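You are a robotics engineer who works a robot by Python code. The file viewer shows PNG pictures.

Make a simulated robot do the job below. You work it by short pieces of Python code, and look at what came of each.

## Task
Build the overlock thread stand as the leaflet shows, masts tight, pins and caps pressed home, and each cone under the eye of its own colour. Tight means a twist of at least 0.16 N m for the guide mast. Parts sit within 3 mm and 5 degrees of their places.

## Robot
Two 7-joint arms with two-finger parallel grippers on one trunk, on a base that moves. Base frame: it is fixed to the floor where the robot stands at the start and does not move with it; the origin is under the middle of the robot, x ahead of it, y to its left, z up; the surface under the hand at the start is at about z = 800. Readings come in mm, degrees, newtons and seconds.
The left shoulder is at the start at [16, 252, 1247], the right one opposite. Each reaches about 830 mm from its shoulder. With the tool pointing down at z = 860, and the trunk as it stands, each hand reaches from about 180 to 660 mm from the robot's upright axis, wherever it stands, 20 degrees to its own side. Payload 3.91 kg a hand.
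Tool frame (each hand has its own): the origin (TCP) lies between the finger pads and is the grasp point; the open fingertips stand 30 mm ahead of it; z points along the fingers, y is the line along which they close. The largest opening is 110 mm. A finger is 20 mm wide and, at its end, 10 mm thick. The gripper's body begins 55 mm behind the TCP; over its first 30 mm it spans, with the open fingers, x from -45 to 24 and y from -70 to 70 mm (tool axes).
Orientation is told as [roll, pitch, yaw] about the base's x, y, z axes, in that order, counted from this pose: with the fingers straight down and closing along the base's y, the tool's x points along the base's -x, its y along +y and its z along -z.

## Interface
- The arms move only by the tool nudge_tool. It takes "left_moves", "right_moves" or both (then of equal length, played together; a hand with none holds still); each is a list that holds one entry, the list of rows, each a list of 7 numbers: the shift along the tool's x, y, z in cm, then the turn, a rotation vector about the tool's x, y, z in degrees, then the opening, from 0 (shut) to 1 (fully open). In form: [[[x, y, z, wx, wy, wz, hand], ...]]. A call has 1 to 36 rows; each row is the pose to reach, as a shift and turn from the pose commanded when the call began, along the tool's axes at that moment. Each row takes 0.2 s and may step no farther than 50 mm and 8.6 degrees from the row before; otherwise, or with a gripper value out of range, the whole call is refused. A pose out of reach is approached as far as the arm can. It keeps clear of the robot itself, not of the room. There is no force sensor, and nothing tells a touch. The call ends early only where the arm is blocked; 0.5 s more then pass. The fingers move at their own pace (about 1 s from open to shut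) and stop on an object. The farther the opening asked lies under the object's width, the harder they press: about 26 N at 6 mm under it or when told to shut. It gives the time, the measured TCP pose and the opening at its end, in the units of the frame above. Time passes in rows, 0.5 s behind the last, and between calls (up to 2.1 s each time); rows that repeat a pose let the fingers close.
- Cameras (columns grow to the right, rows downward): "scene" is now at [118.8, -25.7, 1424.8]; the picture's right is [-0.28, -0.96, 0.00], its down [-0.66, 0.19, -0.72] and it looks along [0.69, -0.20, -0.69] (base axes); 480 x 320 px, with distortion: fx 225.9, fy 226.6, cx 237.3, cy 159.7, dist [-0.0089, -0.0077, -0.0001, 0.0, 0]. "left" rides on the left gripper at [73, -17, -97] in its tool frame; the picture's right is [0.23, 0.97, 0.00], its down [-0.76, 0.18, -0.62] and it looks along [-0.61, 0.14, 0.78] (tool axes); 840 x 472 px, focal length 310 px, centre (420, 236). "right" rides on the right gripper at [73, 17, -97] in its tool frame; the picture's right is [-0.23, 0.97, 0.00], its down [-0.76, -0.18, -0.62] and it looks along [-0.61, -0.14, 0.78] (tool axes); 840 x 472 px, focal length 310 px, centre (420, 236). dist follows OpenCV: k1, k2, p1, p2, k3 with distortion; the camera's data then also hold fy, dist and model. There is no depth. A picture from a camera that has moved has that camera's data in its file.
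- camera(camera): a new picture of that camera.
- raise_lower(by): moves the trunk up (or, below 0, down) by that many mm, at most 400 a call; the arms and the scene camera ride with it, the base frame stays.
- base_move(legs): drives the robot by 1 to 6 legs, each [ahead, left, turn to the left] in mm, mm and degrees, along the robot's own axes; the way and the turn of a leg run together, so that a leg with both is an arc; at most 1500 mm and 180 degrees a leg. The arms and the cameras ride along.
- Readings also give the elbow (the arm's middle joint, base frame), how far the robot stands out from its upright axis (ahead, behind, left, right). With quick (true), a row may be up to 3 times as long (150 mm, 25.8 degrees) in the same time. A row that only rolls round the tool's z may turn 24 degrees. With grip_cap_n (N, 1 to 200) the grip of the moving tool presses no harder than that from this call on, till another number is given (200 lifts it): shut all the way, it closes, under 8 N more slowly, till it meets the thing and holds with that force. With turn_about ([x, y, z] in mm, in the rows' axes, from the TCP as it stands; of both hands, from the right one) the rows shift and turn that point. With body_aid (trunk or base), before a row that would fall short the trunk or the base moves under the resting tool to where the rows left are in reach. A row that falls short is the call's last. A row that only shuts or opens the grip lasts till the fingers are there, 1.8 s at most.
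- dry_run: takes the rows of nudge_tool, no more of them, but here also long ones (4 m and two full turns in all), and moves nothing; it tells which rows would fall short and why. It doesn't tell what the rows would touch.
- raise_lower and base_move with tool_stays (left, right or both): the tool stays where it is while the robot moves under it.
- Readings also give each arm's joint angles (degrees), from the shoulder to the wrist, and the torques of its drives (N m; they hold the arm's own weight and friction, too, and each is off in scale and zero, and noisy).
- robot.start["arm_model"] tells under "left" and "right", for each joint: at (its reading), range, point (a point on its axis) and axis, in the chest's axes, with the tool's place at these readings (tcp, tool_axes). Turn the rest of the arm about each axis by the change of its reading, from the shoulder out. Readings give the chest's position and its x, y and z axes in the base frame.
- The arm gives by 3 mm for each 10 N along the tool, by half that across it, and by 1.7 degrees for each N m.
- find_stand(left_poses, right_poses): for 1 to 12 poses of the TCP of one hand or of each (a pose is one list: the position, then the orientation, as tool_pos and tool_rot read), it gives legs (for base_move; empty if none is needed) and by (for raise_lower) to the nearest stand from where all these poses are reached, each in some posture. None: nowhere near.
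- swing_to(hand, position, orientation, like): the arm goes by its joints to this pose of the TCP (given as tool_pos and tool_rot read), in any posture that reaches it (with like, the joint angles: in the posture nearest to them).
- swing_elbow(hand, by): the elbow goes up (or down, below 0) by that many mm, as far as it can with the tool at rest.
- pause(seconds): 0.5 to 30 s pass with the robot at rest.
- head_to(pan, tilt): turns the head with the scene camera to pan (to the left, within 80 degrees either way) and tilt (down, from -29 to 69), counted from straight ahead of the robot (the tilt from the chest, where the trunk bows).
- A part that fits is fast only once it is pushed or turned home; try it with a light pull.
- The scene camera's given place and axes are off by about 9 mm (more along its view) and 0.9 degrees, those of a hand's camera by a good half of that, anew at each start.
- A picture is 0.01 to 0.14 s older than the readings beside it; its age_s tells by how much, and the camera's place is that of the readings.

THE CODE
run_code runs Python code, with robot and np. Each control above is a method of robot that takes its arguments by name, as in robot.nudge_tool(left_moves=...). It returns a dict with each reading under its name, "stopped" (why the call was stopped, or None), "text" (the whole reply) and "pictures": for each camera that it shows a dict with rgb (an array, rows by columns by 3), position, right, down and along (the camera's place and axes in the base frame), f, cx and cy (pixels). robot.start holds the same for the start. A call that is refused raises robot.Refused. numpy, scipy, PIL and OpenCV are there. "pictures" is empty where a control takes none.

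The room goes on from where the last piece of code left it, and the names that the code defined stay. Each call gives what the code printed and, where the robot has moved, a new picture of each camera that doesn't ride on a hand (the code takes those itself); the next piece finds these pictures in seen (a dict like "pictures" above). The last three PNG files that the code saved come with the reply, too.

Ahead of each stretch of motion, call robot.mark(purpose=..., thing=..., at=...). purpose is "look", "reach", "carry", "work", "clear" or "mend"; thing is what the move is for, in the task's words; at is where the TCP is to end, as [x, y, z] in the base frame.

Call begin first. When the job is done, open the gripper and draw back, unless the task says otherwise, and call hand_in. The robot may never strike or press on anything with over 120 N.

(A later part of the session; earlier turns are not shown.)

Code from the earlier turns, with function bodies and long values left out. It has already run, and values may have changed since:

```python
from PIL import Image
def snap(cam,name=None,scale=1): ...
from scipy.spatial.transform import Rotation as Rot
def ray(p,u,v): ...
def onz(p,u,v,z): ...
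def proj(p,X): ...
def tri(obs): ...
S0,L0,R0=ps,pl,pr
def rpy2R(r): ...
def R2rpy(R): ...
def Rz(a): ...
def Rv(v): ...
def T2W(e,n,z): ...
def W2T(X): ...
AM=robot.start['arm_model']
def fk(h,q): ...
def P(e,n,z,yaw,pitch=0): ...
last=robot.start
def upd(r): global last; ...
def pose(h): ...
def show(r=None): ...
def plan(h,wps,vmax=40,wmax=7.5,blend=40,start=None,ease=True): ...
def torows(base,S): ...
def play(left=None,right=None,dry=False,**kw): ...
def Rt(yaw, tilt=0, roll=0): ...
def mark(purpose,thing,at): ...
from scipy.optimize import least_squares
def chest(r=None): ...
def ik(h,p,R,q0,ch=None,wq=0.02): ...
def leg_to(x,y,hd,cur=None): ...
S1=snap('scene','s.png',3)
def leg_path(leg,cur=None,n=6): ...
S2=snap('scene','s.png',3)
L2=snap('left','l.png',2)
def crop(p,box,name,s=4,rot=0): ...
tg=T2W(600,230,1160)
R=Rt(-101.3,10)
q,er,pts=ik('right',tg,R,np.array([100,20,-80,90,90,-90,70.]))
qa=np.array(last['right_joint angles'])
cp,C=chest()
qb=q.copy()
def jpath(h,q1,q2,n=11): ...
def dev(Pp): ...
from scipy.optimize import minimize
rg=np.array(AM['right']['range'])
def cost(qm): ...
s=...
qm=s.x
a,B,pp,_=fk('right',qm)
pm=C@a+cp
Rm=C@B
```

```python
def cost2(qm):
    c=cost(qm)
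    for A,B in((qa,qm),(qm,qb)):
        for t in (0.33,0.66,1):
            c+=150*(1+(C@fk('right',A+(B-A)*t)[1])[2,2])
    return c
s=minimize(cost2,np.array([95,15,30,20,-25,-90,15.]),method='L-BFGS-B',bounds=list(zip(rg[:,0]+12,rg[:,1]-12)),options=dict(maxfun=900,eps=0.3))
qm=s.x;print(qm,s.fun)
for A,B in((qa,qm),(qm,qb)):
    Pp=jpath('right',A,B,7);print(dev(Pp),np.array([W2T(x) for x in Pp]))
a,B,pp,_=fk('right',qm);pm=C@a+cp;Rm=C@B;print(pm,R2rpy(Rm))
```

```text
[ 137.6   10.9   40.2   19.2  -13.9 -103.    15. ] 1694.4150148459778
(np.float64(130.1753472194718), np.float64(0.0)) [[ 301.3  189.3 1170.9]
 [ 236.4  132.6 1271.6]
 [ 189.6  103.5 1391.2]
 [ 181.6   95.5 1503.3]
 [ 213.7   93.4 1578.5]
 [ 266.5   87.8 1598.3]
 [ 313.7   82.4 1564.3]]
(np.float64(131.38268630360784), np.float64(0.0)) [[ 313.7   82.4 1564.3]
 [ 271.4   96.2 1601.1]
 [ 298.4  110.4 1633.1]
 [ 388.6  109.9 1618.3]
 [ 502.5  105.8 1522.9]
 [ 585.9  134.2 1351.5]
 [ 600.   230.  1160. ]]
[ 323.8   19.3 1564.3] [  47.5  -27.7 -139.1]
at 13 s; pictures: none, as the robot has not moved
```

```python
res=[]
for q1 in (80,90,100,110):
  for q2 in (5,15,25):
    for q3 in (0,20,40,60):
      for q4 in (12,25):
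        # solve wrist for tool down
        def f(w):
            B=C@fk('right',np.r_[q1,q2,q3,q4,w])[1]
            return Rot.from_matrix(Rt(-110,20).T@B).as_rotvec(degrees=True)
        w=least_squares(f,[-q3,-90,10],bounds=([-150,-105,-160],[150,105,160]),max_nfev=8).x
        qm=np.r_[q1,q2,q3,q4,w]
        P1=jpath('right',qa,qm,9);P2=jpath('right',qm,qb,9)
        Lg=sum(np.sum(np.linalg.norm(np.diff(Pp,axis=0),axis=1)) for Pp in(P1,P2))
        res.append((max(dev(P1)[0],dev(P2)[0]),Lg,dev(P1)[1],dev(P2)[1],qm))
res.sort(key=lambda x:x[0]+0.1*x[1])
for r_ in res[:8]: print(np.array(r_[:4]),r_[4])
qm=res[0][4]
for A,B in((qa,qm),(qm,qb)):
    Pp=jpath('right',A,B,7);print(dev(Pp),np.array([W2T(x) for x in Pp]))
```

```text
[ 206.2 1252.4    0.     0. ] [ 110.     5.    20.    25.   -21.5 -102.8   -7.8]
[ 199.9 1339.8    0.     0. ] [ 110.    25.     0.    25.     2.5 -104.7  -18.1]
[ 220.4 1297.7    0.     0. ] [ 110.    15.     0.    25.     0.6 -104.4   -8.7]
[ 224.2 1274.7    0.     0. ] [ 110.    15.    20.    25.   -19.6 -103.   -17.2]
[ 241.1 1317.1    0.     0. ] [ 110.    25.    20.    25.   -17.8 -103.6  -26.7]
[ 247.2 1316.6    0.     0. ] [100.    5.   20.   25.  -19.1 -93.1  -7.1]
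[ 244.2 1388.9    0.     0. ] [100.   25.    0.   25.    6.5 -95.5 -17. ]
[ 259.6 1269.6    0.     0. ] [110.    5.   40.   25.  -41.  -98.5 -15.2]
(np.float64(199.10253533051926), np.float64(0.0)) [[ 301.3  189.3 1170.9]
 [ 220.3  145.3 1241.2]
 [ 167.3  112.5 1327.3]
 [ 163.    80.1 1402.5]
 [ 203.8   41.4 1431.8]
 [ 263.2    6.3 1393.2]
 [ 308.9   -3.2 1294.3]]
(np.float64(206.16906564574285), np.float64(0.0)) [[ 308.9   -3.2 1294.3]
 [ 303.2   -4.1 1381.4]
 [ 350.1    6.7 1448.1]
 [ 437.5   28.  1462. ]
 [ 532.4   64.6 1405.7]
 [ 595.   128.4 1291.1]
 [ 600.   230.  1160. ]]
at 13 s; pictures: none, as the robot has not moved
```

```python
p1=T2W(290,50,1150);R1=Rt(-103,0)
q1_,er,pts=ik('right',p1,R1,qa);print(q1_,er)
q2_,er,pts=ik('right',T2W(330,40,1150),R1,np.array([105,15,-70,30,75,-90,15.]));print(q2_,er)
Pp=jpath('right',q1_,q2_,7);print(dev(Pp),np.array([W2T(x) for x in Pp]))
play(right=plan('right',[(p1,R1)]),dry=True)
```

```text
[ 123.9   -1.2  137.8   40.8 -141.   -82.   -26. ] 0.03307205783350412
[ 103.3   26.5  -72.4   40.    77.  -104.    11.6] 0.005379580313125826
(np.float64(292.33639331571123), np.float64(0.0)) [[ 290.1   50.  1150. ]
 [ 178.    56.7 1215.7]
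 [ 121.1   55.3 1317.6]
 [ 144.3   37.2 1403. ]
 [ 226.2    5.6 1406.2]
 [ 304.3   -6.1 1305.2]
 [ 330.1   40.  1150. ]]
every row is in reach
at 13 s; pictures: scene
```

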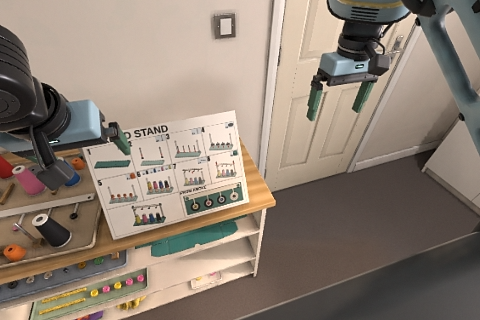

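```python
for n_ in (35,28,24):
    p1=T2W(300,n_,1150)
    q1_,er,pts=ik('right',p1,R1,qa);print(q1_,er)
    q2_,er,pts=ik('right',T2W(300,n_,1150),R1,np.array([105,15,-70,30,75,-90,15.]));print(q2_,er)
    Pp=jpath('right',q1_,q2_,7);print(dev(Pp))
p1=T2W(300,26,1150)
play(right=plan('right',[(p1,R1)]),dry=True)
```

```text
[ 120.1    0.8  137.8   30.9 -141.   -85.9  -21.6] 0.057389142929561064
[ 104.6   24.8  -72.9   30.8   75.5 -102.8    4.2] 0.0019998698769155268
(np.float64(230.46560881031346), np.float64(0.0))
[ 116.9    3.4  137.9   22.2 -140.9  -89.3  -18.7] 0.11264053208475892
[ 105.8   20.6  -73.1   22.    74.3 -101.6   -0.2] 0.014160223265740273
(np.float64(164.3199075407183), np.float64(0.0))
[ 113.6    6.3  138.    13.  -140.7  -92.9  -15.6] 0.629800292318409
[107.3  15.7 -73.3  11.4  73.  -99.9  -5.6] 0.5498336513836631
(np.float64(90.34808544465612), np.float64(0.0))
every row is in reach
at 13 s; pictures: scene
```

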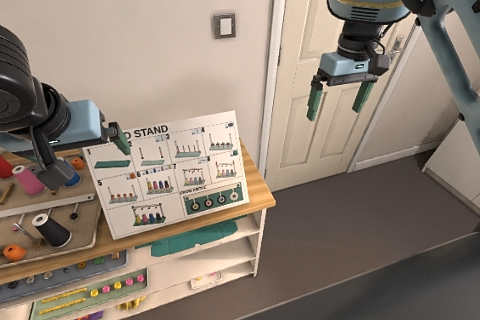

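```python
mark('look','leaflet',T2W(740,200,1090))
Ls=plan('left',[(T2W(740,200,1090),Rt(-110,8))]);Rs_=plan('right',[(p1,R1)])
play(Ls,Rs_,dry=True)
show(play(Ls,Rs_))
L3=snap('left','l.png',2)
crop(L3,(150,0,650,280),'a.png',4,180)
q2_,er,pts=ik('right',T2W(300,30,1150),R1,np.array([105,15,-70,25,75,-100,0.]))
mark('reach','guide mast',T2W(300,30,1150))
try:
    show(upd(robot.swing_to(hand='right',position=list(map(float,T2W(300,30,1150))),orientation=list(map(float,R2rpy(R1))),like=list(map(float,q2_)))))
except robot.Refused as ex: print(ex)
```

```text
every row is in reach
t 15.9 stopped None base [810.0, 503.6, -103.7] chest [811.9, 504.8, 1250.8] pitch 10.6 out [685.0, 280.0, 416.0, 441.0]
  left [764.1, 51.3, 1088.4] [-0.1, -8.1, -109.9] T [ 739.2  200.  1088.4] w 109.9 q [103.6, 23.8, -88.8, 102.4, 85.5, -89.3, 72.3] elbT [1037.5  303.2 1263.9]
  right [299.3, -30.5, 1150.1] [0.0, 0.0, -103.1] T [ 299.5   28.7 1150.1] w 109.9 q [110.7, 8.6, 128.5, 5.4, -130.7, -96.6, -13.5] elbT [ 361.9  324.3 1286.5]
t 23.1 stopped None base [809.9, 503.6, -103.7] chest [812.2, 505.9, 1252.5] pitch 10.4 out [682.0, 280.0, 416.0, 441.0]
  left [763.7, 51.2, 1088.5] [-0.1, -8.1, -110.0] T [ 738.9  199.9 1088.5] w 109.9 q [103.4, 23.7, -88.9, 102.1, 85.5, -89.1, 72.2] elbT [1040.   305.4 1266.2]
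  right [299.0, -30.5, 1150.7] [0.2, 0.1, -102.7] T [ 299.2   28.7 1150.7] w 109.9 q [104.7, 19.5, -65.3, 20.1, 66.8, -102.7, -2.0] elbT [ 343.1  329.  1285.6]
at 23 s; pictures: scene, l.png, a.png
```

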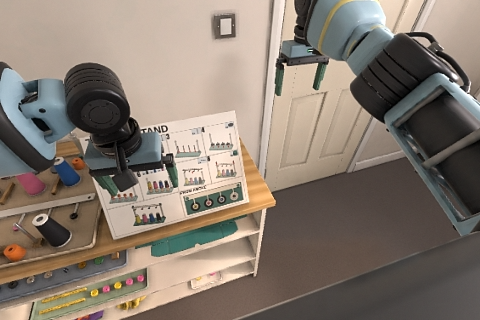

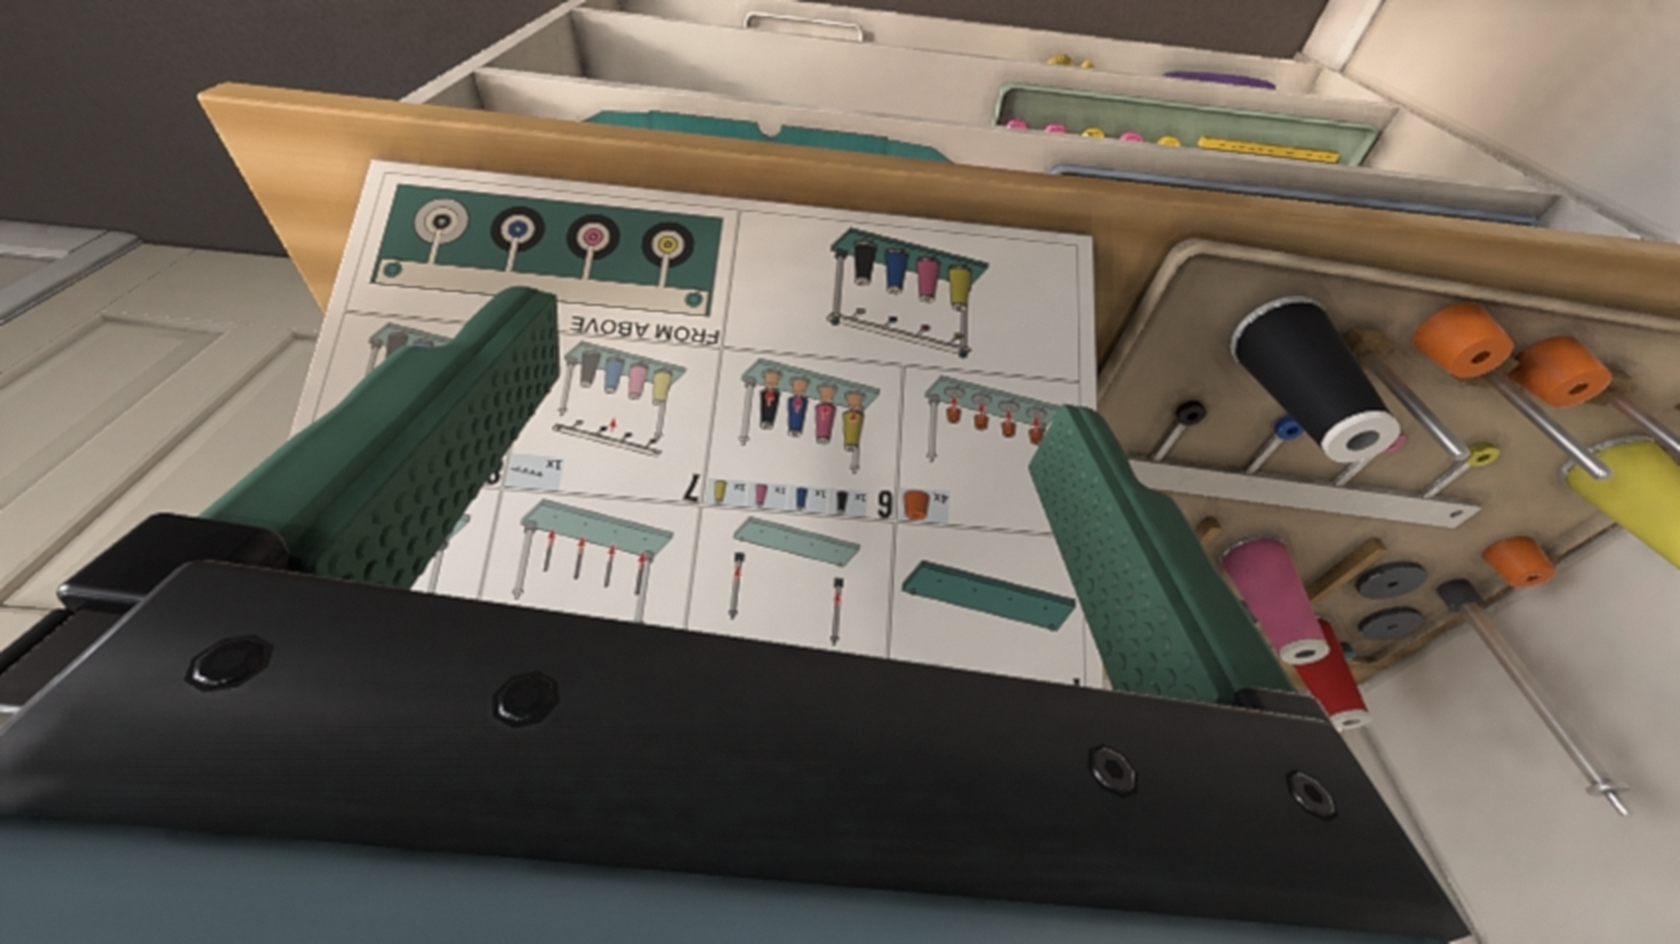

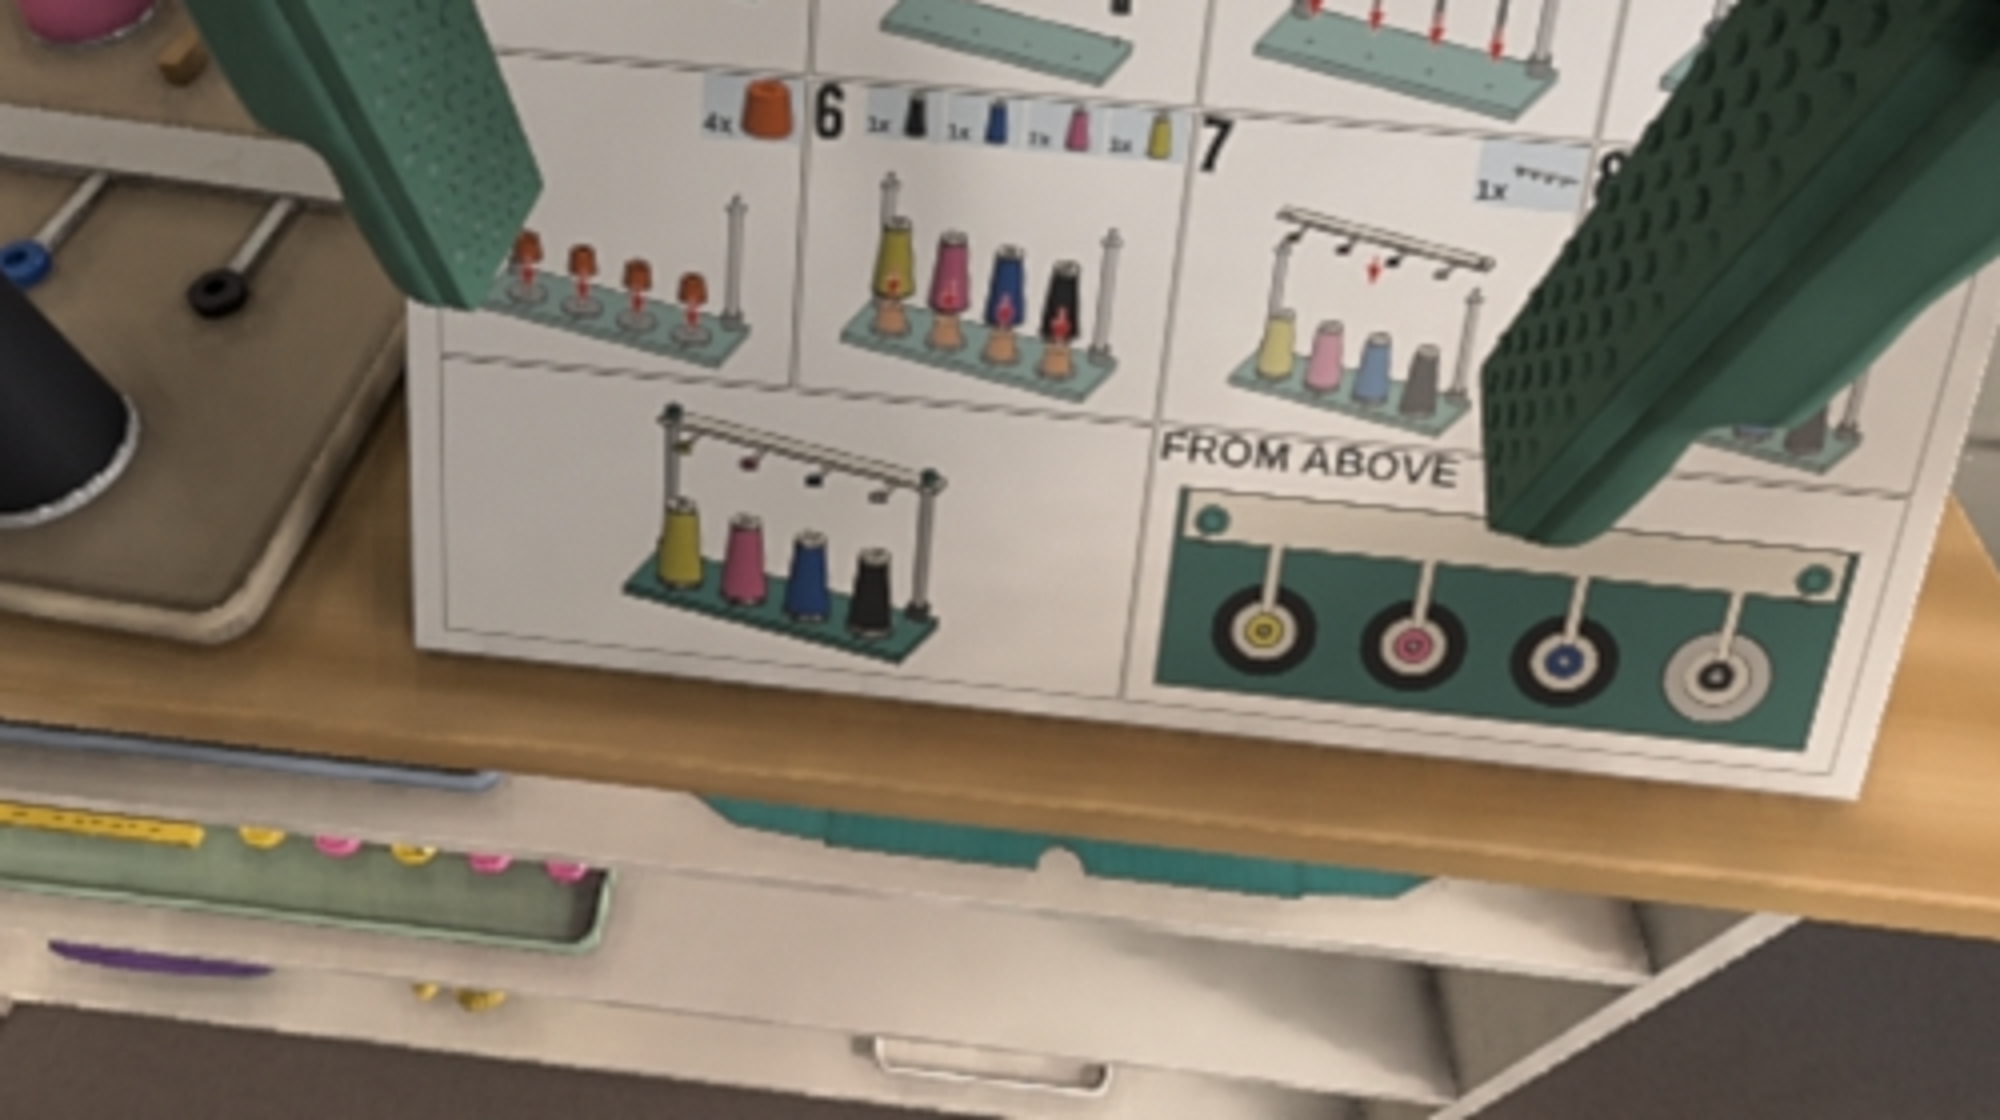

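```python
def T3(*obs):
    X,e=tri([(p,u/s,v/s) for p,u,v,s in obs]);return W2T(X),e
for n,a,b in [('black',(1247,192),(1361,437)),('pink',(1173,419),(1304,652)),('red',(1205,489),(1350,720)),('hA',(1408,126),(1483,357)),('hB',(1491,177),(1578,388)),('hC',(1400,379),(1531,577)),('pin1',(1336,222),(1460,456)),('pin2',(1461,260),(1603,473)),('mast top',(1383,567),(1624,812)),('mast base',(1338,392),(1457,592)),('barhole',(1353,308),(1457,513)),('d1',(1283,370),(1391,579)),('d2',(1274,413),(1392,623)),('eye blk',(1123,163),(1190,413)),('eye yel',(1392,247),(1484,456))]:
    print(n,T3((L2,*a,2),(L3,*b,2)))
print('black',T3((L2,1247,192,2),(L3,1361,437,2),(S0,598,311,3),(S2,120,657,3)))
print('pink',T3((L2,1173,419,2),(L3,1304,652,2),(S0,742,265,3),(S2,56,508,3)))
print('yellow',T3((L2,1552,375,2),(S0,650,219,3)))
print('blue',T3((L2,1057,401,2),(S0,751,298,3)))
print('green',T3((L2,945,436,2),(S0,828,324,3)))
print('mast1',T3((L2,1383,567,2),(L3,1624,812,2),(S0,743,157,3)))
print('mast2',T3((L2,967,485,2),(S0,764,260,3)))
print('leaf TL',T3((L2,935,466,2),(S0,662,252,3)))
print('leaf TR',T3((L2,131,328,2),(S0,680,505,3),(S2,703,331,3),(L0,440,293,2)))
print('leaf BL',T3((L3,1091,237,2),(S2,340,718,3)))
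print('leaf BR',T3((L3,371,160,2),(S2,747,607,3),(L0,867,233,2)))
print('corner',T3((L3,198,96,2),(S2,827,600,3),(L0,962,118,2)))
print('bin',W2T(onz(S1,131,223,0)),W2T(onz(S0,408/3,595/3,0)),W2T(onz(L0,903/2,497/2,0)))
for uv in [(95,206),(140,195),(118,184),(118,215)]: print(W2T(onz(S1,*uv,280)))
crop(S1,(70,30,330,260),'a.png',5)
```

```text
black (array([1028.1,   79.2,  919.1]), [1.1, 1.1])
pink (array([1146.4, -154.3,  916.5]), [1.7, 1.7])
red (array([1272.4, -278.8,  915.4]), [1.6, 1.6])
hA (array([1132.8,   93.8,  851.2]), [1.3, 1.3])
hB (array([1217.5,   73.6,  845.4]), [1.1, 1.1])
hC (array([1374.8, -128.1,  841.4]), [1.3, 1.3])
pin1 (array([1085.7,   75. ,  922.4]), [1.7, 1.7])
pin2 (array([1178.8,   66.8,  918.5]), [1.0, 1.0])
mast top (array([1364.9, -183. , 1016.9]), [2.1, 2.1])
mast base (array([1390.4, -202.9,  808.4]), [1.0, 1.0])
barhole (array([1270.7,  -71.1,  824.6]), [1.2, 1.2])
d1 (array([1298.6, -177.7,  816.1]), [2.2, 2.2])
d2 (array([1342.9, -242.1,  823.9]), [2.2, 2.2])
eye blk (array([1007.1,    6.2,  816.7]), [2.1, 2.1])
eye yel (array([1235.5,   -4.4,  826.9]), [1.7, 1.7])
black (array([1033.3,   81.8,  916.9]), [4.6, 6.1, 10.9, 13.3])
pink (array([1146. , -143.5,  920.3]), [5.0, 8.4, 6.4, 13.9])
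yellow (array([1327. ,    3.6,  923.8]), [4.3, 4.3])
blue (array([1026.7, -140.2,  924.2]), [3.1, 3.1])
green (array([ 957.6, -243. ,  918.5]), [5.0, 5.0])
mast1 (array([1337.2, -161.7, 1022.7]), [4.1, 3.2, 5.2])
mast2 (array([ 948.4, -142.6, 1019.4]), [0.9, 0.9])
leaf TL (array([ 882.6,  -10.5, 1069.6]), [3.5, 3.5])
leaf TR (array([ 473.9,  -17.9, 1068.1]), [7.6, 10.5, 13.3, 11.0])
leaf BL (array([906.7, 113. , 786.3]), [8.3, 8.3])
leaf BR (array([475.8, 127.9, 807.7]), [11.2, 11.4, 5.6])
corner (array([389.6, 150.2, 805.4]), [9.7, 9.7, 5.2])
bin [1266.7  688.1    0. ] [1240.   688.9    0. ] [1264.9  648.6    0. ]
[1278.8  809.7  280. ]
[1224.8  552.5  280. ]
[1390.5  657.2  280. ]
[1141.9  699.2  280. ]
at 23 s; pictures: a.png
```

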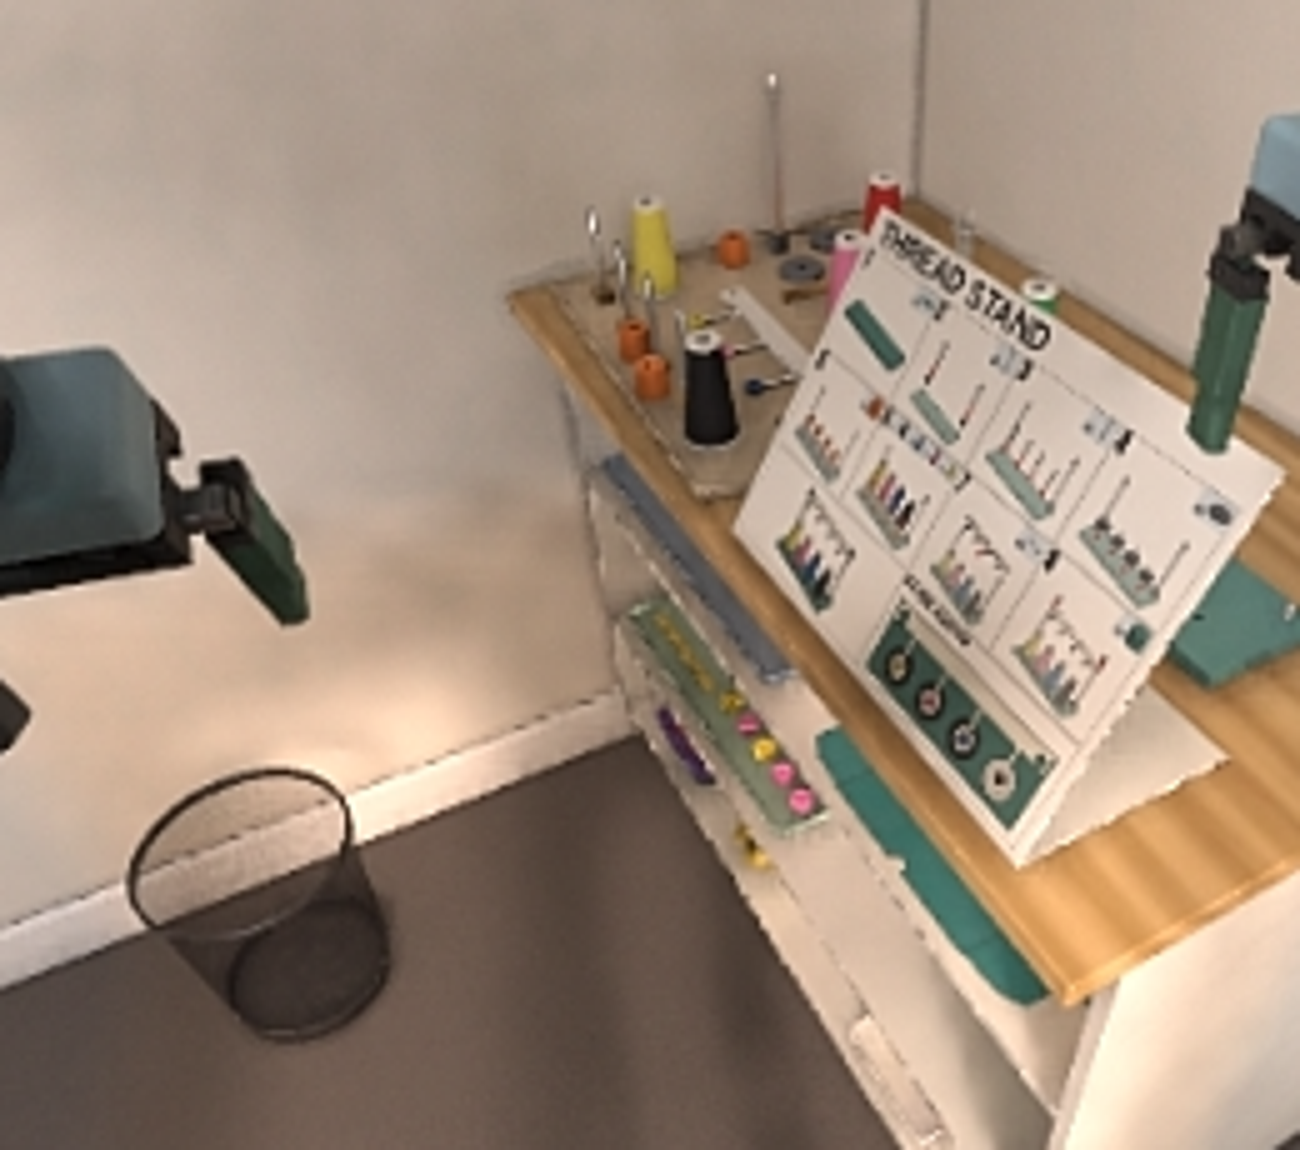

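```python
def stand(**args):
    r=robot.find_stand(**args)
    if r.get('legs') is None: print('none');return
    cur=tuple(last['robot x, y, heading'])
    for l in r['legs']: cur=leg_path(l,cur)[-1]
    print('stand T',W2T([cur[0],cur[1],0]),'rel heading',round(cur[2]+101.3,1),'by',r['by'])
stand(left_poses=[P(900,-400,860,-101)])
stand(left_poses=[P(1000,-330,1100,-101)])
stand(left_poses=[P(1330,-300,860,-101)])
stand(right_poses=[P(600,-330,1100,-101)])
stand(left_poses=[P(540,-195,1050,-140),P(577,-135,860,-140),P(1330,-240,835,-101),P(1345,-170,1000,-101),P(1380,80,900,-60)])
stand(left_poses=[P(540,-195,1050,-140),P(577,-135,860,-140),P(1330,-240,835,-101),P(1345,-170,1000,-101),P(1380,80,900,-60),P(1030,80,900,-100),P(1300,-300,835,-101)])
stand(left_poses=[P(1330,-240,835,-101),P(1345,-170,1000,-101),P(1380,80,900,-60)],right_poses=[P(540,-195,1050,-101),P(577,-135,860,-101)])
```

```text
stand T [836.  421.5   0. ] rel heading -62.4 by -200.0
stand T [910.9 418.3   0. ] rel heading -62.4 by 0.0
stand T [910.9 418.3   0. ] rel heading -32.4 by -200.0
stand T [761.  424.6   0. ] rel heading 57.6 by 0.0
stand T [910.9 418.3   0. ] rel heading -62.4 by -100.0
none
stand T [910.9 418.3   0. ] rel heading -2.4 by -200.0
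at 23 s; pictures: scene
```

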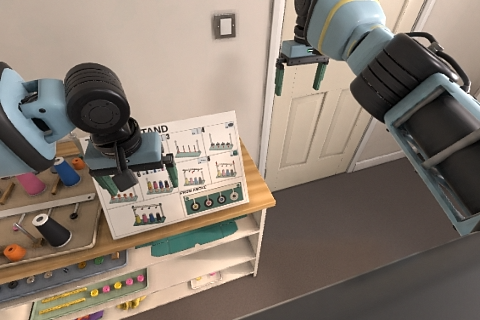

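```python
def chest_at(e,n,rel,z=1251,pitch=10.5,fw=-5):
    h=-101.3+rel;c=T2W(e,n,z)+Rz(h)@np.array([fw,0,0]);return c,Rz(h)@Rv([0,pitch,0])
ch=chest_at(900,435,-60)
print(W2T(ch[0]+ch[1]@np.array([20,252,0])))
q=np.array(last['left_joint angles'])
seq=[(800,0,1170,-130),(948,-143,1150,-110),(948,-143,1000,-110),(865,-195,1020,-130),(1100,-100,1170,-100),(1340,-165,1170,-70),(1340,-165,1000,-70),(1330,-240,835,-70),(1300,-300,835,-70),(1380,80,900,-40),(1180,70,900,-70),(1085,75,900,-90),(1030,80,900,-100),(1030,80,1050,-100),(810,-135,1050,-130),(810,-135,860,-130),(577,-135,1050,-130),(577,-135,860,-130),(540,-195,1020,-130),(540,-195,1080,-130)]
for e,n,z,y in seq:
    q,er,pts=ik('left',T2W(e,n,z),Rt(y),q,ch);print((e,n,z),q,round(er,1),'elb',W2T(pts[3]))
```

```text
[1013.3  209.4 1247.4]
(800, 0, 1170) [ 113.7   74.8  -81.1  131.3  107.3 -103.8   90.1] 0.0 elb [1073.3 -117.8 1278.3]
(948, -143, 1150) [ 112.4  104.4  -82.1  120.5   97.5 -108.2   68.4] 0.0 elb [1224.7  -49.3 1240.4]
(948, -143, 1000) [ 102.7  106.7 -102.5  122.1   83.9  -81.6   67.3] 0.0 elb [1235.   -40.4 1238.2]
(865, -195, 1020) [ 104.7   90.1 -100.6  106.3   88.2  -83.8   47.6] 0.0 elb [1154.5  -93.4 1244. ]
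(1100, -100, 1170) [ 106.2  131.7  -69.2  126.9  102.5 -112.1   58.3] 0.0 elb [1320.5   78.3 1238.2]
(1340, -165, 1170) [  99.7  140.6  -70.5   85.9   89.2 -109.    36.6] 0.0 elb [1336.9  127.2 1260.6]
(1340, -165, 1000) [113.8 144.4 -95.8  88.6  79.2 -91.7  35.9] 0.0 elb [1335.2  143.6 1186.4]
(1330, -240, 835) [ 138.5  131.  -122.6   56.1   70.9  -75.4   26. ] 0.0 elb [1274.5   50.9 1112. ]
(1300, -300, 835) [ 155.1  120.1 -133.9   37.5   69.8  -75.    21.5] 0.0 elb [1222.2  -15.1 1114.7]
(1380, 80, 900) [  63.8  145.  -145.   109.6  128.9  -15.7   38.3] 8.2 elb [1310.9  144.5 1384.7]
(1180, 70, 900) [  25.5  119.9 -117.5  141.6  157.3   24.     8.8] 0.0 elb [1207.7  -26.8 1381.8]
(1085, 75, 900) [-10.  115.5 -73.7 142.  162.   20.9   4.3] 35.8 elb [1127.2  -86.  1354.3]
(1030, 80, 900) [-41.4 126.2 -38.1 142.  162.   20.7  15. ] 47.6 elb [1016.4 -111.3 1340.9]
(1030, 80, 1050) [ 15.9 145.  -66.  142.  147.6 -35.1  26.7] 91.4 elb [1130.4   30.8 1504.3]
(810, -135, 1050) [-16.3 145.  -13.4 113.9 138.4 -36.4  36.9] 0.0 elb [ 984.1  -34.3 1474.1]
(810, -135, 860) [-52.4 145.   -5.9 102.9 133.5 -13.4  42.7] 0.0 elb [ 889.3  -85.4 1344.1]
(577, -135, 1050) [-57.3 145.   46.3  71.1 118.8 -69.1  54.9] 0.0 elb [ 864.4  -76.3 1336. ]
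(577, -135, 860) [-64.  145.   28.5  81.9 116.4 -32.4  60. ] 58.0 elb [ 862.3  -84.5 1297.1]
(540, -195, 1020) [-64.  145.   49.   59.9 117.8 -63.5  46.7] 28.6 elb [ 856.5  -80.  1304.8]
(540, -195, 1080) [-64.  145.   59.8  55.  112.3 -75.8  46.2] 19.9 elb [ 854.6  -78.  1309.7]
at 23 s; pictures: none, as the robot has not moved
```

```python
def B2W(x,y,z,cur=None):
    x0,y0,h0=cur or last['robot x, y, heading'];return np.array([x0,y0,0])+Rz(h0)@np.array([x,y,z],float)
def W2B(X,cur=None):
    x0,y0,h0=cur or last['robot x, y, heading'];return Rz(-h0)@(np.array(X,float)-[x0,y0,0])
def hd(): return last['robot x, y, heading'][2]
def drive(e,n,rel,**kw):
    g=T2W(e,n,0);lg=leg_to(g[0],g[1],-101.3+rel)
    return upd(robot.base_move(legs=[lg],**kw))
mark('reach','guide mast',T2W(1130,40,1140))
Ls=plan('left',[(B2W(360,290,1140),Rt(hd()+5,0))]);Rs_=plan('right',[(B2W(400,-220,1170),Rt(hd(),12))])
r=play(Ls,Rs_,dry=True)
if 'every row' in r['text']:
    show(play(Ls,Rs_))
    show(drive(895,445,-8))
    upd(robot.head_to(pan=25,tilt=42))
    S3=snap('scene','s.png',3);L4=snap('left','l.png',2)
```

```text
every row is in reach
t 25.5 stopped None base [810.0, 503.6, -103.7] chest [812.2, 505.6, 1252.2] pitch 10.4 out [430.0, 280.0, 606.0, 562.0]
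  left [1006.9, 84.5, 1139.7] [0.0, 0.1, -98.5] T [ 970.8  280.2 1139.7] w 109.9 q [107.5, 64.1, -82.7, 123.7, 100.6, -99.6, 66.0] elbT [1228.7  441.2 1274.6]
  right [504.8, 165.9, 1164.7] [-0.1, -12.4, -104.3] T [ 462.5  261.6 1164.7] w 109.9 q [99.6, 50.2, -69.2, 122.7, 88.4, -103.6, 71.3] elbT [ 197.5  422.2 1254.7]
t 28.1 stopped None base [967.8, 261.1, -109.3] chest [962.9, 263.6, 1253.0] pitch 10.4 out [429.0, 280.0, 606.0, 563.0]
  left [1117.6, -173.9, 1140.3] [-0.1, 0.2, -103.9] T [1130.    48.5 1140.3] w 109.9 q [107.5, 64.1, -82.7, 123.6, 100.5, -99.6, 65.9] elbT [1399.4  185.9 1270.8]
  right [624.7, -46.6, 1166.1] [-0.1, -12.3, -109.6] T [ 621.7   76.7 1166.1] w 109.9 q [99.6, 50.3, -69.2, 122.7, 88.5, -103.6, 71.3] elbT [ 369.6  262.  1253.5]
at 30 s; pictures: scene, s.png, l.png
```

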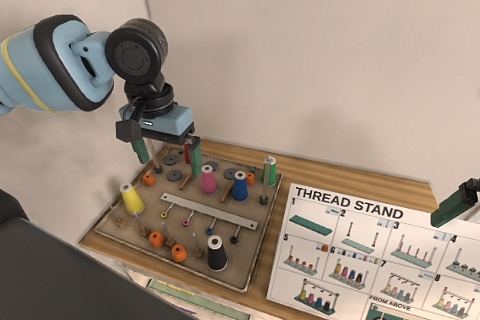

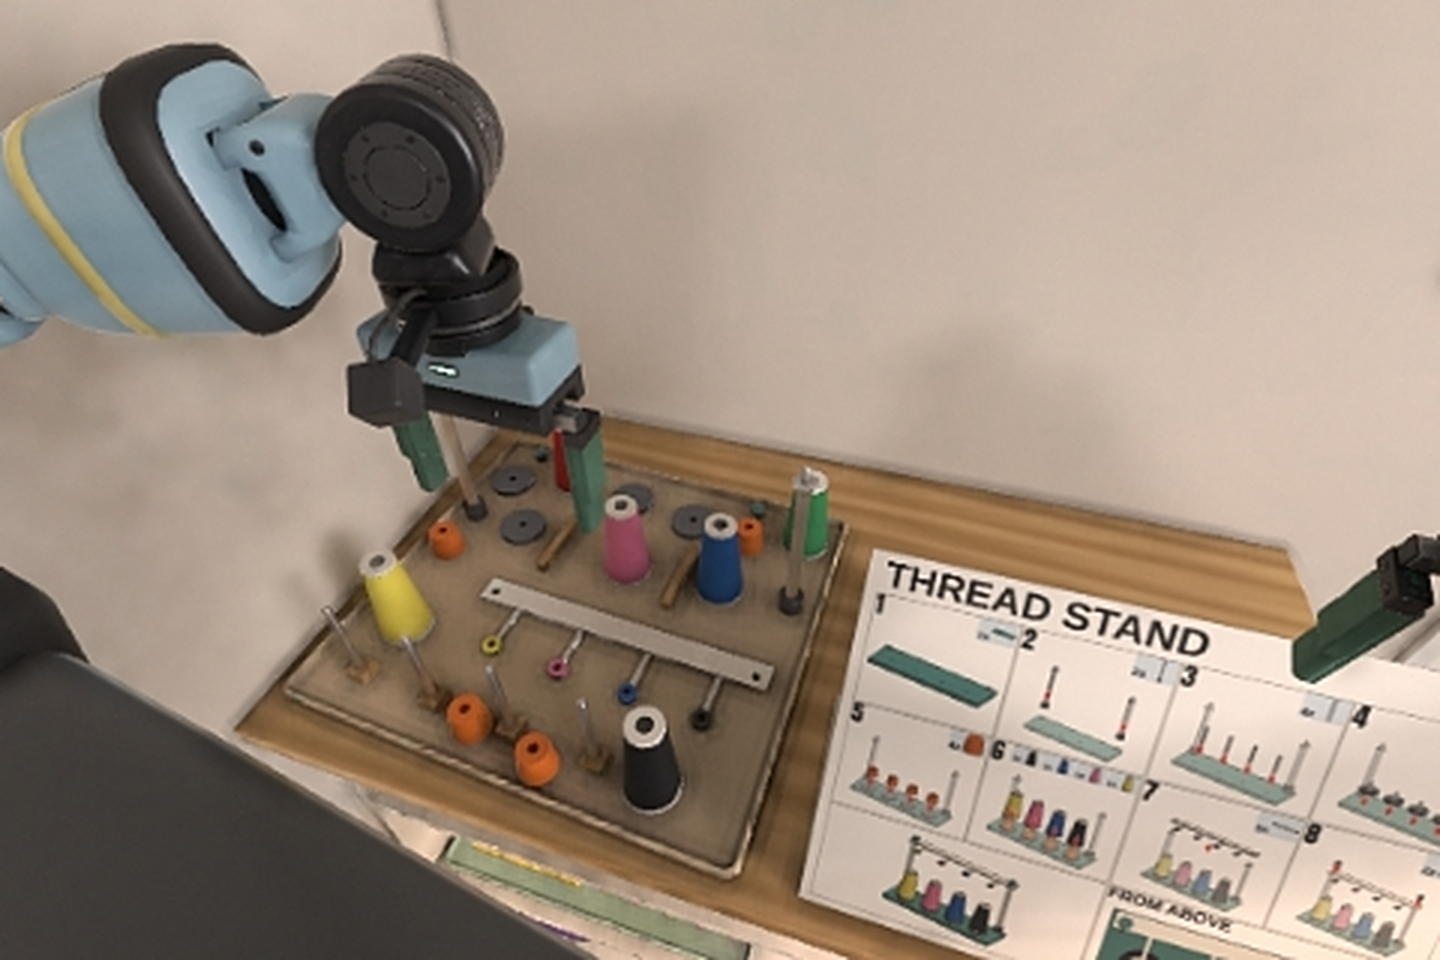

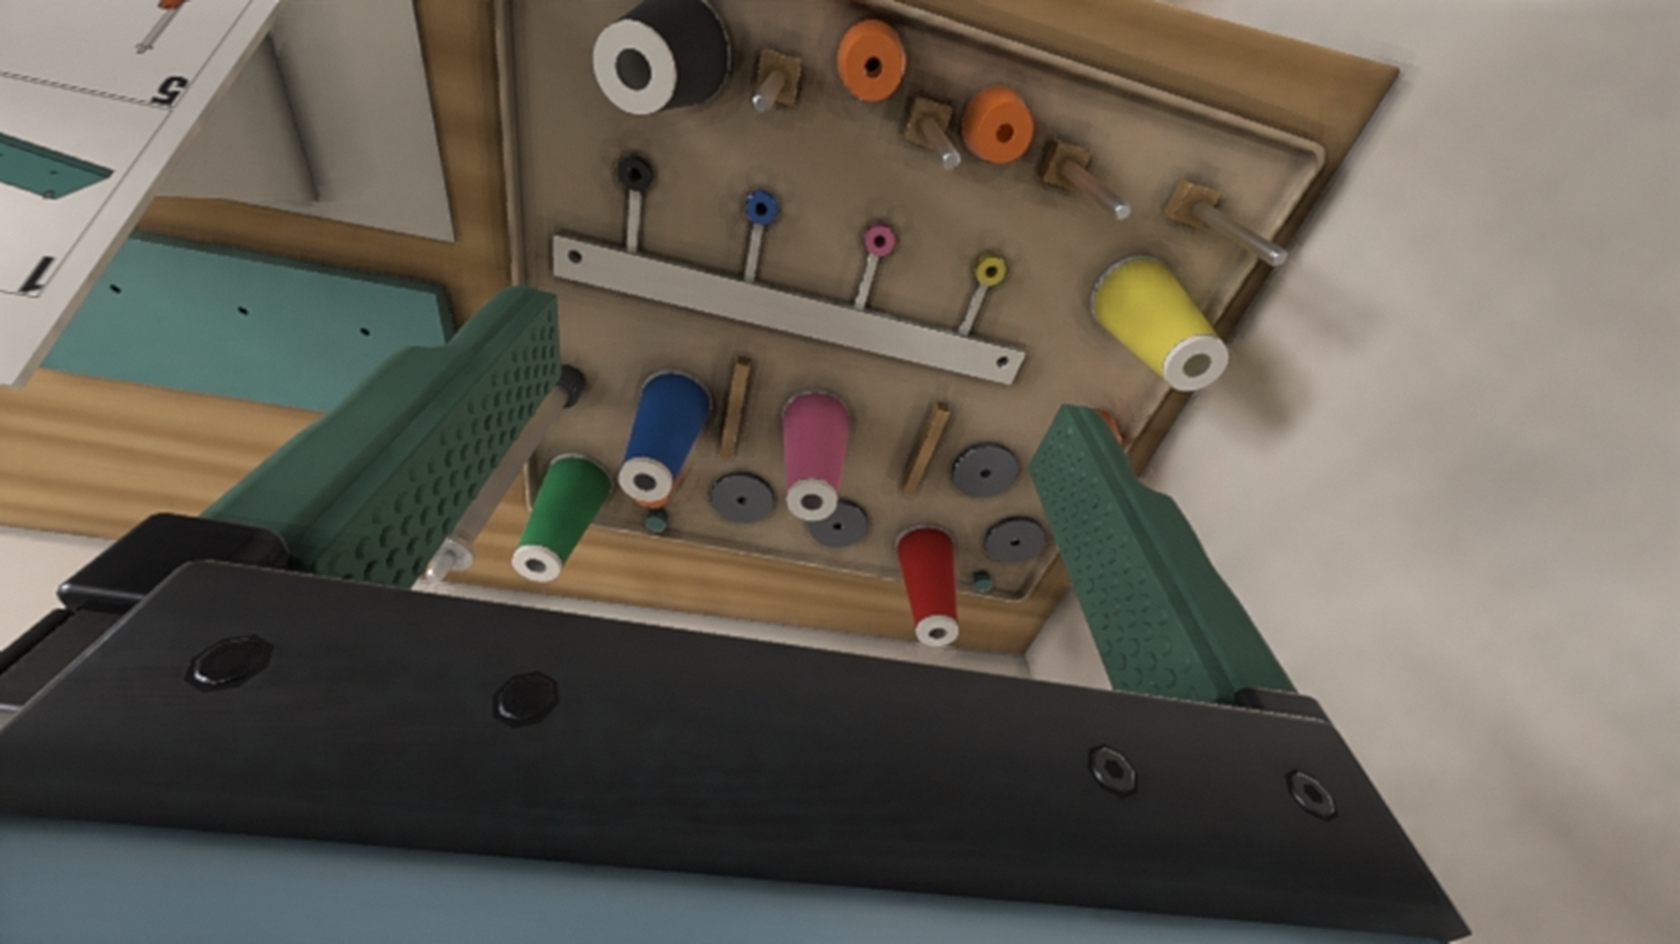

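```python
from scipy import ndimage as ndi
def blob(p,u,v,r=5,dark=True,ch=None,it=3):
    """centroid of dark (or bright) blob near (u,v) [1x px, pixel centres at integers]"""
    g=p['rgb'].astype(float); g=g.mean(2) if ch is None else g@np.array(ch,float)
    for _ in range(it):
        k=8;n=int(r*k);yy,xx=np.mgrid[-n:n+1,-n:n+1]/k
        s=ndi.map_coordinates(g,[v+yy,u+xx],order=1);rr=np.hypot(xx,yy)
        if not dark: s=-s
        bg=np.median(s[(rr>r*.85)&(rr<=r)]);fg=np.percentile(s[rr<r*.6],8)
        w=np.clip((bg-s)/(bg-fg+1e-6),0,1);m=(w>.5)&(rr<=r)
        lab,nl=ndi.label(m)
        if nl==0: break
        l=lab[n,n] if lab[n,n] else np.argmax(np.bincount(lab[m]))
        m=lab==l;u,v=u+xx[m].mean(),v+yy[m].mean()
    return u,v
def h2(u,v): return (u+.5)/2-.5,(v+.5)/2-.5
PIC={'L0':L0,'L2':L2,'L3':L3,'L4':L4}
OBS=[]
def add(pic,name,u,v,r=None,two=True,w=1.0,**kw):
    if two: u,v=h2(u,v)
    u0,v0=u,v
    if r: u,v=blob(PIC[pic],u,v,r,**kw)
    if np.hypot(u-u0,v-v0)>2.5: print('moved',pic,name,round(u-u0,1),round(v-v0,1))
    OBS[:]=[o for o in OBS if (o[0],o[1])!=(pic,name)];OBS.append((pic,name,u,v,w))
for a in [('L4','black',633,67,14),('L4','pink',811,501,8),('L4','blue',645,482,8),('L4','red',937,633,6),('L4','yellow',1196,364,10),('L4','green',536,565,7),('L4','barR',575,257,6),('L4','barL',1002,361,5),('L4','hA',873,65,8),('L4','hB',1004,132,8),('L4','d1',985,473,4),('L4','d2',1015,542,4),('L4','d3',837,526,4),('L4','d4',741,500,4),('L4','H1',365,331,5),('L4','H2',243,311,5),('L4','H3',116,289,5),('L4','eyeY',990,271,5),('L4','eyeP',880,241,5),
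 ('L2','black',1247,192,11),('L2','pink',1173,419,6),('L2','blue',1057,401,6),('L2','red',1205,489,4),('L2','yellow',1552,375,9),('L2','barR',1034,218,6),('L2','barL',1353,308,4),('L2','hA',1408,126,8),('L2','hB',1491,177,8),('L2','d1',1283,372,3),('L2','d2',1274,414,3),('L2','eyeY',1392,247,4),('L2','eyeP',1307,222,4),
 ('L3','black',1361,437,11),('L3','pink',1304,652,7),('L3','red',1350,720,4),('L3','barL',1457,513,4),('L3','hA',1483,357,8),('L3','hB',1578,388,8),('L3','d1',1392,581,3),('L3','d2',1392,626,3),('L3','eyeY',1484,456,4),
 ('L0','H4',431,222,5),('L0','H3',425,324,5)]:
    add(*a)
for pic,n,u,v in [('L4','p1',761,102),('L4','p2',951,159),('L4','p3',1122,211),('L4','p4',1277,257),('L2','p1',1336,220),('L2','p2',1461,258),('L2','p3',1578,294),('L3','p1',1460,455),('L3','p2',1601,471),('L4','m2',433,577),('L2','m2',967,483),('L2','m1',1383,566),('L3','m1',1623,810)]: add(pic,n,u,v,w=0.4)
CAL=np.zeros(6);PD={}
def cal(p,c=None,d=None):
    c=CAL if c is None else c
    B=np.array([p['right'],p['down'],p['along']]).T
    U,_,Vt=np.linalg.svd(B);B=U@Vt
    pos=p['position']+B@c[:3];B=B@Rv(c[3:6])
    if d is not None: pos=pos+d[:3];B=Rv(d[3:])@B
    q=dict(p);q.update(position=pos,right=B[:,0],down=B[:,1],along=B[:,2]);return q
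PT={}
MOUNT_P=np.array([73,-17,-97.])
def BA(verbose=True,extra=None):
    global CAL
    names=sorted({o[1] for o in OBS if sum(k[1]==o[1] for k in OBS)>1});pics=sorted({o[0] for o in OBS})
    ob=[o for o in OBS if o[1] in names]
    X0=[tri([(cal(PIC[o[0]]),o[2],o[3]) for o in ob if o[1]==n])[0] for n in names]
    ni=np.array([names.index(o[1]) for o in ob]);pi=np.array([pics.index(o[0]) for o in ob]);uv=np.array([o[2:4] for o in ob]);w=np.array([o[4] for o in ob])
    def f(x,raw=False):
        c=x[:6];D=x[6:6+6*len(pics)].reshape(-1,6);X=x[6+6*len(pics):].reshape(-1,3)
        cs=[cal(PIC[k],c,D[i]) for i,k in enumerate(pics)]
        Bs=np.array([[k['right'],k['down'],k['along']] for k in cs]);Ps=np.array([k['position'] for k in cs])
        Y=np.einsum('nij,nj->ni',Bs[pi],X[ni]-Ps[pi]);r=Y[:,:2]/Y[:,2:]*309.6+[419.5,235.5]-uv
        if raw: return r
        return np.r_[(r*w[:,None]/0.3).ravel(),c[:3]/4,c[3:]/0.5,(D[:,:3]/0.4).ravel(),(D[:,3:]/0.08).ravel(),extra(c,dict(zip(names,X))) if extra else []]
    s=least_squares(f,np.r_[CAL,np.zeros(6*len(pics)),np.ravel(X0)],loss='soft_l1',f_scale=2)
    CAL=s.x[:6];X=s.x[6+6*len(pics):].reshape(-1,3);r=f(s.x,True)
    PD.update({k:s.x[6+6*i:12+6*i] for i,k in enumerate(pics)})
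    sd=np.sqrt(np.diag(np.linalg.inv(s.jac.T@s.jac)))
    PT.update(dict(zip(names,X)))
    print('CAL',np.round(CAL,2).tolist(),'sd',np.round(sd[:6],2).tolist(),'rms',round(float(np.sqrt((r**2).mean())),2))
    if verbose:
        for i,n in enumerate(names):
            if verbose is True or n in verbose: print(n,W2T(X[i]),'sd',sd[6+6*len(pics)+3*i:][:3],'n',(ni==i).sum(),'res',round(float(np.abs(r[ni==i]).max()),1))
        if verbose is True: print({k:np.round(PD[k],2).tolist() for k in pics})
_cal=cal
def cal(p,c=None,d=None):
    q=_cal(p,c,d);q['cx']=419.5;q['cy']=235.5;return q
BA()
```

```text
CAL [1.06, 0.11, 5.06, -0.3, 0.01, -0.37] sd [2.35, 2.1, 2.3, 0.38, 0.2, 0.14] rms 0.21
H3 [ 664.7 -139.6  826.6] sd [1.3 1.  6.1] n 2 res 0.0
barL [1282.1  -83.   814. ] sd [3.2 2.7 3.1] n 3 res 0.1
barR [970.6 -62.  814.9] sd [3.2 2.2 3.1] n 2 res 0.0
black [1036.5   68.9  911.4] sd [2.8 1.8 2.4] n 3 res 0.0
blue [1041.4 -164.9  915.9] sd [3.  2.2 3.6] n 2 res 0.0
d1 [1305.6 -188.9  814.4] sd [3.3 3.1 3.7] n 3 res 0.0
d2 [1362.  -264.8  814.1] sd [3.4 3.6 4.2] n 3 res 0.4
eyeP [1170.8  -13.1  814.2] sd [3.1 2.4 2.8] n 2 res 0.1
eyeY [1250.8  -18.8  813.7] sd [3.1 2.5 2.8] n 3 res 0.0
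hA [1143.6   83.3  837.9] sd [2.9 2.2 2.3] n 3 res 0.1
hB [1223.9   66.7  837.8] sd [3.  2.3 2.4] n 3 res 0.1
m1 [1378.5 -194.  1009.8] sd [10.3 11.7  4.9] n 2 res 0.1
m2 [ 956.3 -165.3 1013.1] sd [3.  2.5 3.8] n 2 res 1.2
p1 [1092.9   67.1  913.5] sd [2.8 1.9 2.5] n 3 res 0.7
p2 [1183.8   60.7  911.1] sd [2.9 2.1 2.5] n 3 res 0.4
p3 [1273.8   54.8  912.3] sd [3.1 2.3 3. ] n 2 res 0.5
pink [1153.4 -164.   912.5] sd [2.9 2.3 3.5] n 3 res 0.0
red [1280.1 -288.9  912.1] sd [3.1 3.1 4.2] n 3 res 0.2
yellow [1356.9  -17.4  910.9] sd [3.1 2.4 3. ] n 2 res 0.0
{'L0': [0.0, 0.02, -0.01, 0.01, 0.0, 0.0], 'L2': [-0.1, -0.04, 0.07, -0.02, 0.01, 0.01], 'L3': [0.07, 0.01, -0.09, 0.04, 0.03, 0.0], 'L4': [0.03, 0.02, 0.03, -0.02, -0.03, -0.01]}
at 30 s; pictures: none, as the robot has not moved
```

```python
def go(wps,h='left',check=True,vmax=40,hold=0,**kw):
    S=plan(h,wps,vmax=vmax);S+=[S[-1]]*hold
    if check:
        base=pose(h);n=len(S);idx=sorted(set(np.linspace(0,n-1,min(n,36)).round().astype(int)))
        r=robot.dry_run(**{h+'_moves':[torows(base,[S[i] for i in idx])]})
        if 'every row' not in r['text']: print('DRY:',r['text'][:600]);raise RuntimeError('not in reach')
    r=play(**{h:S},**kw);brief();return r
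def brief():
    r=last;b=r['robot x, y, heading']
    print('t',r['time'],'stop',r['stopped'],'baseT',W2T([b[0],b[1],0])[:2],round(b[2]+101.3,1),'| T',W2T(r['left_tool_pos']),r['left_tool_rot'],'w',r['left_width'],'\n   q',r['left_joint angles'],'tau',r['left_joint torques'],'elb',W2T(r['left_elbow']))
NP=[4]
def shot(name='l.png',s=2):
    NP[0]+=1;k='L%d'%NP[0];PIC[k]=snap('left',name,s);PIC[k]['tool']=pose('left');PIC[k]['width']=last['left_width'];print('picture',k);return k
m2=W2T(PT['m2'])
mark('reach','guide mast',T2W(m2[0],m2[1],1070))
go([(T2W(m2[0]+30,m2[1]+20,1110),Rt(-55),0.55),(T2W(m2[0],m2[1],1070),Rt(-48),0.45)])
k=shot()
```

```text
t 32.5 stop None baseT [898.2 445.2] -8.0 | T [ 955.5 -165.  1069.2] [0.1, 0.1, -47.9] w 49.2 
   q [101.0, 17.7, -89.3, 58.6, 90.3, -91.0, 102.1] tau [23.52, 0.43, 4.37, 1.04, 0.09, 0.12, -0.28] elb [1168.6   61.8 1253.7]
picture L5
at 33 s; pictures: scene, l.png
```

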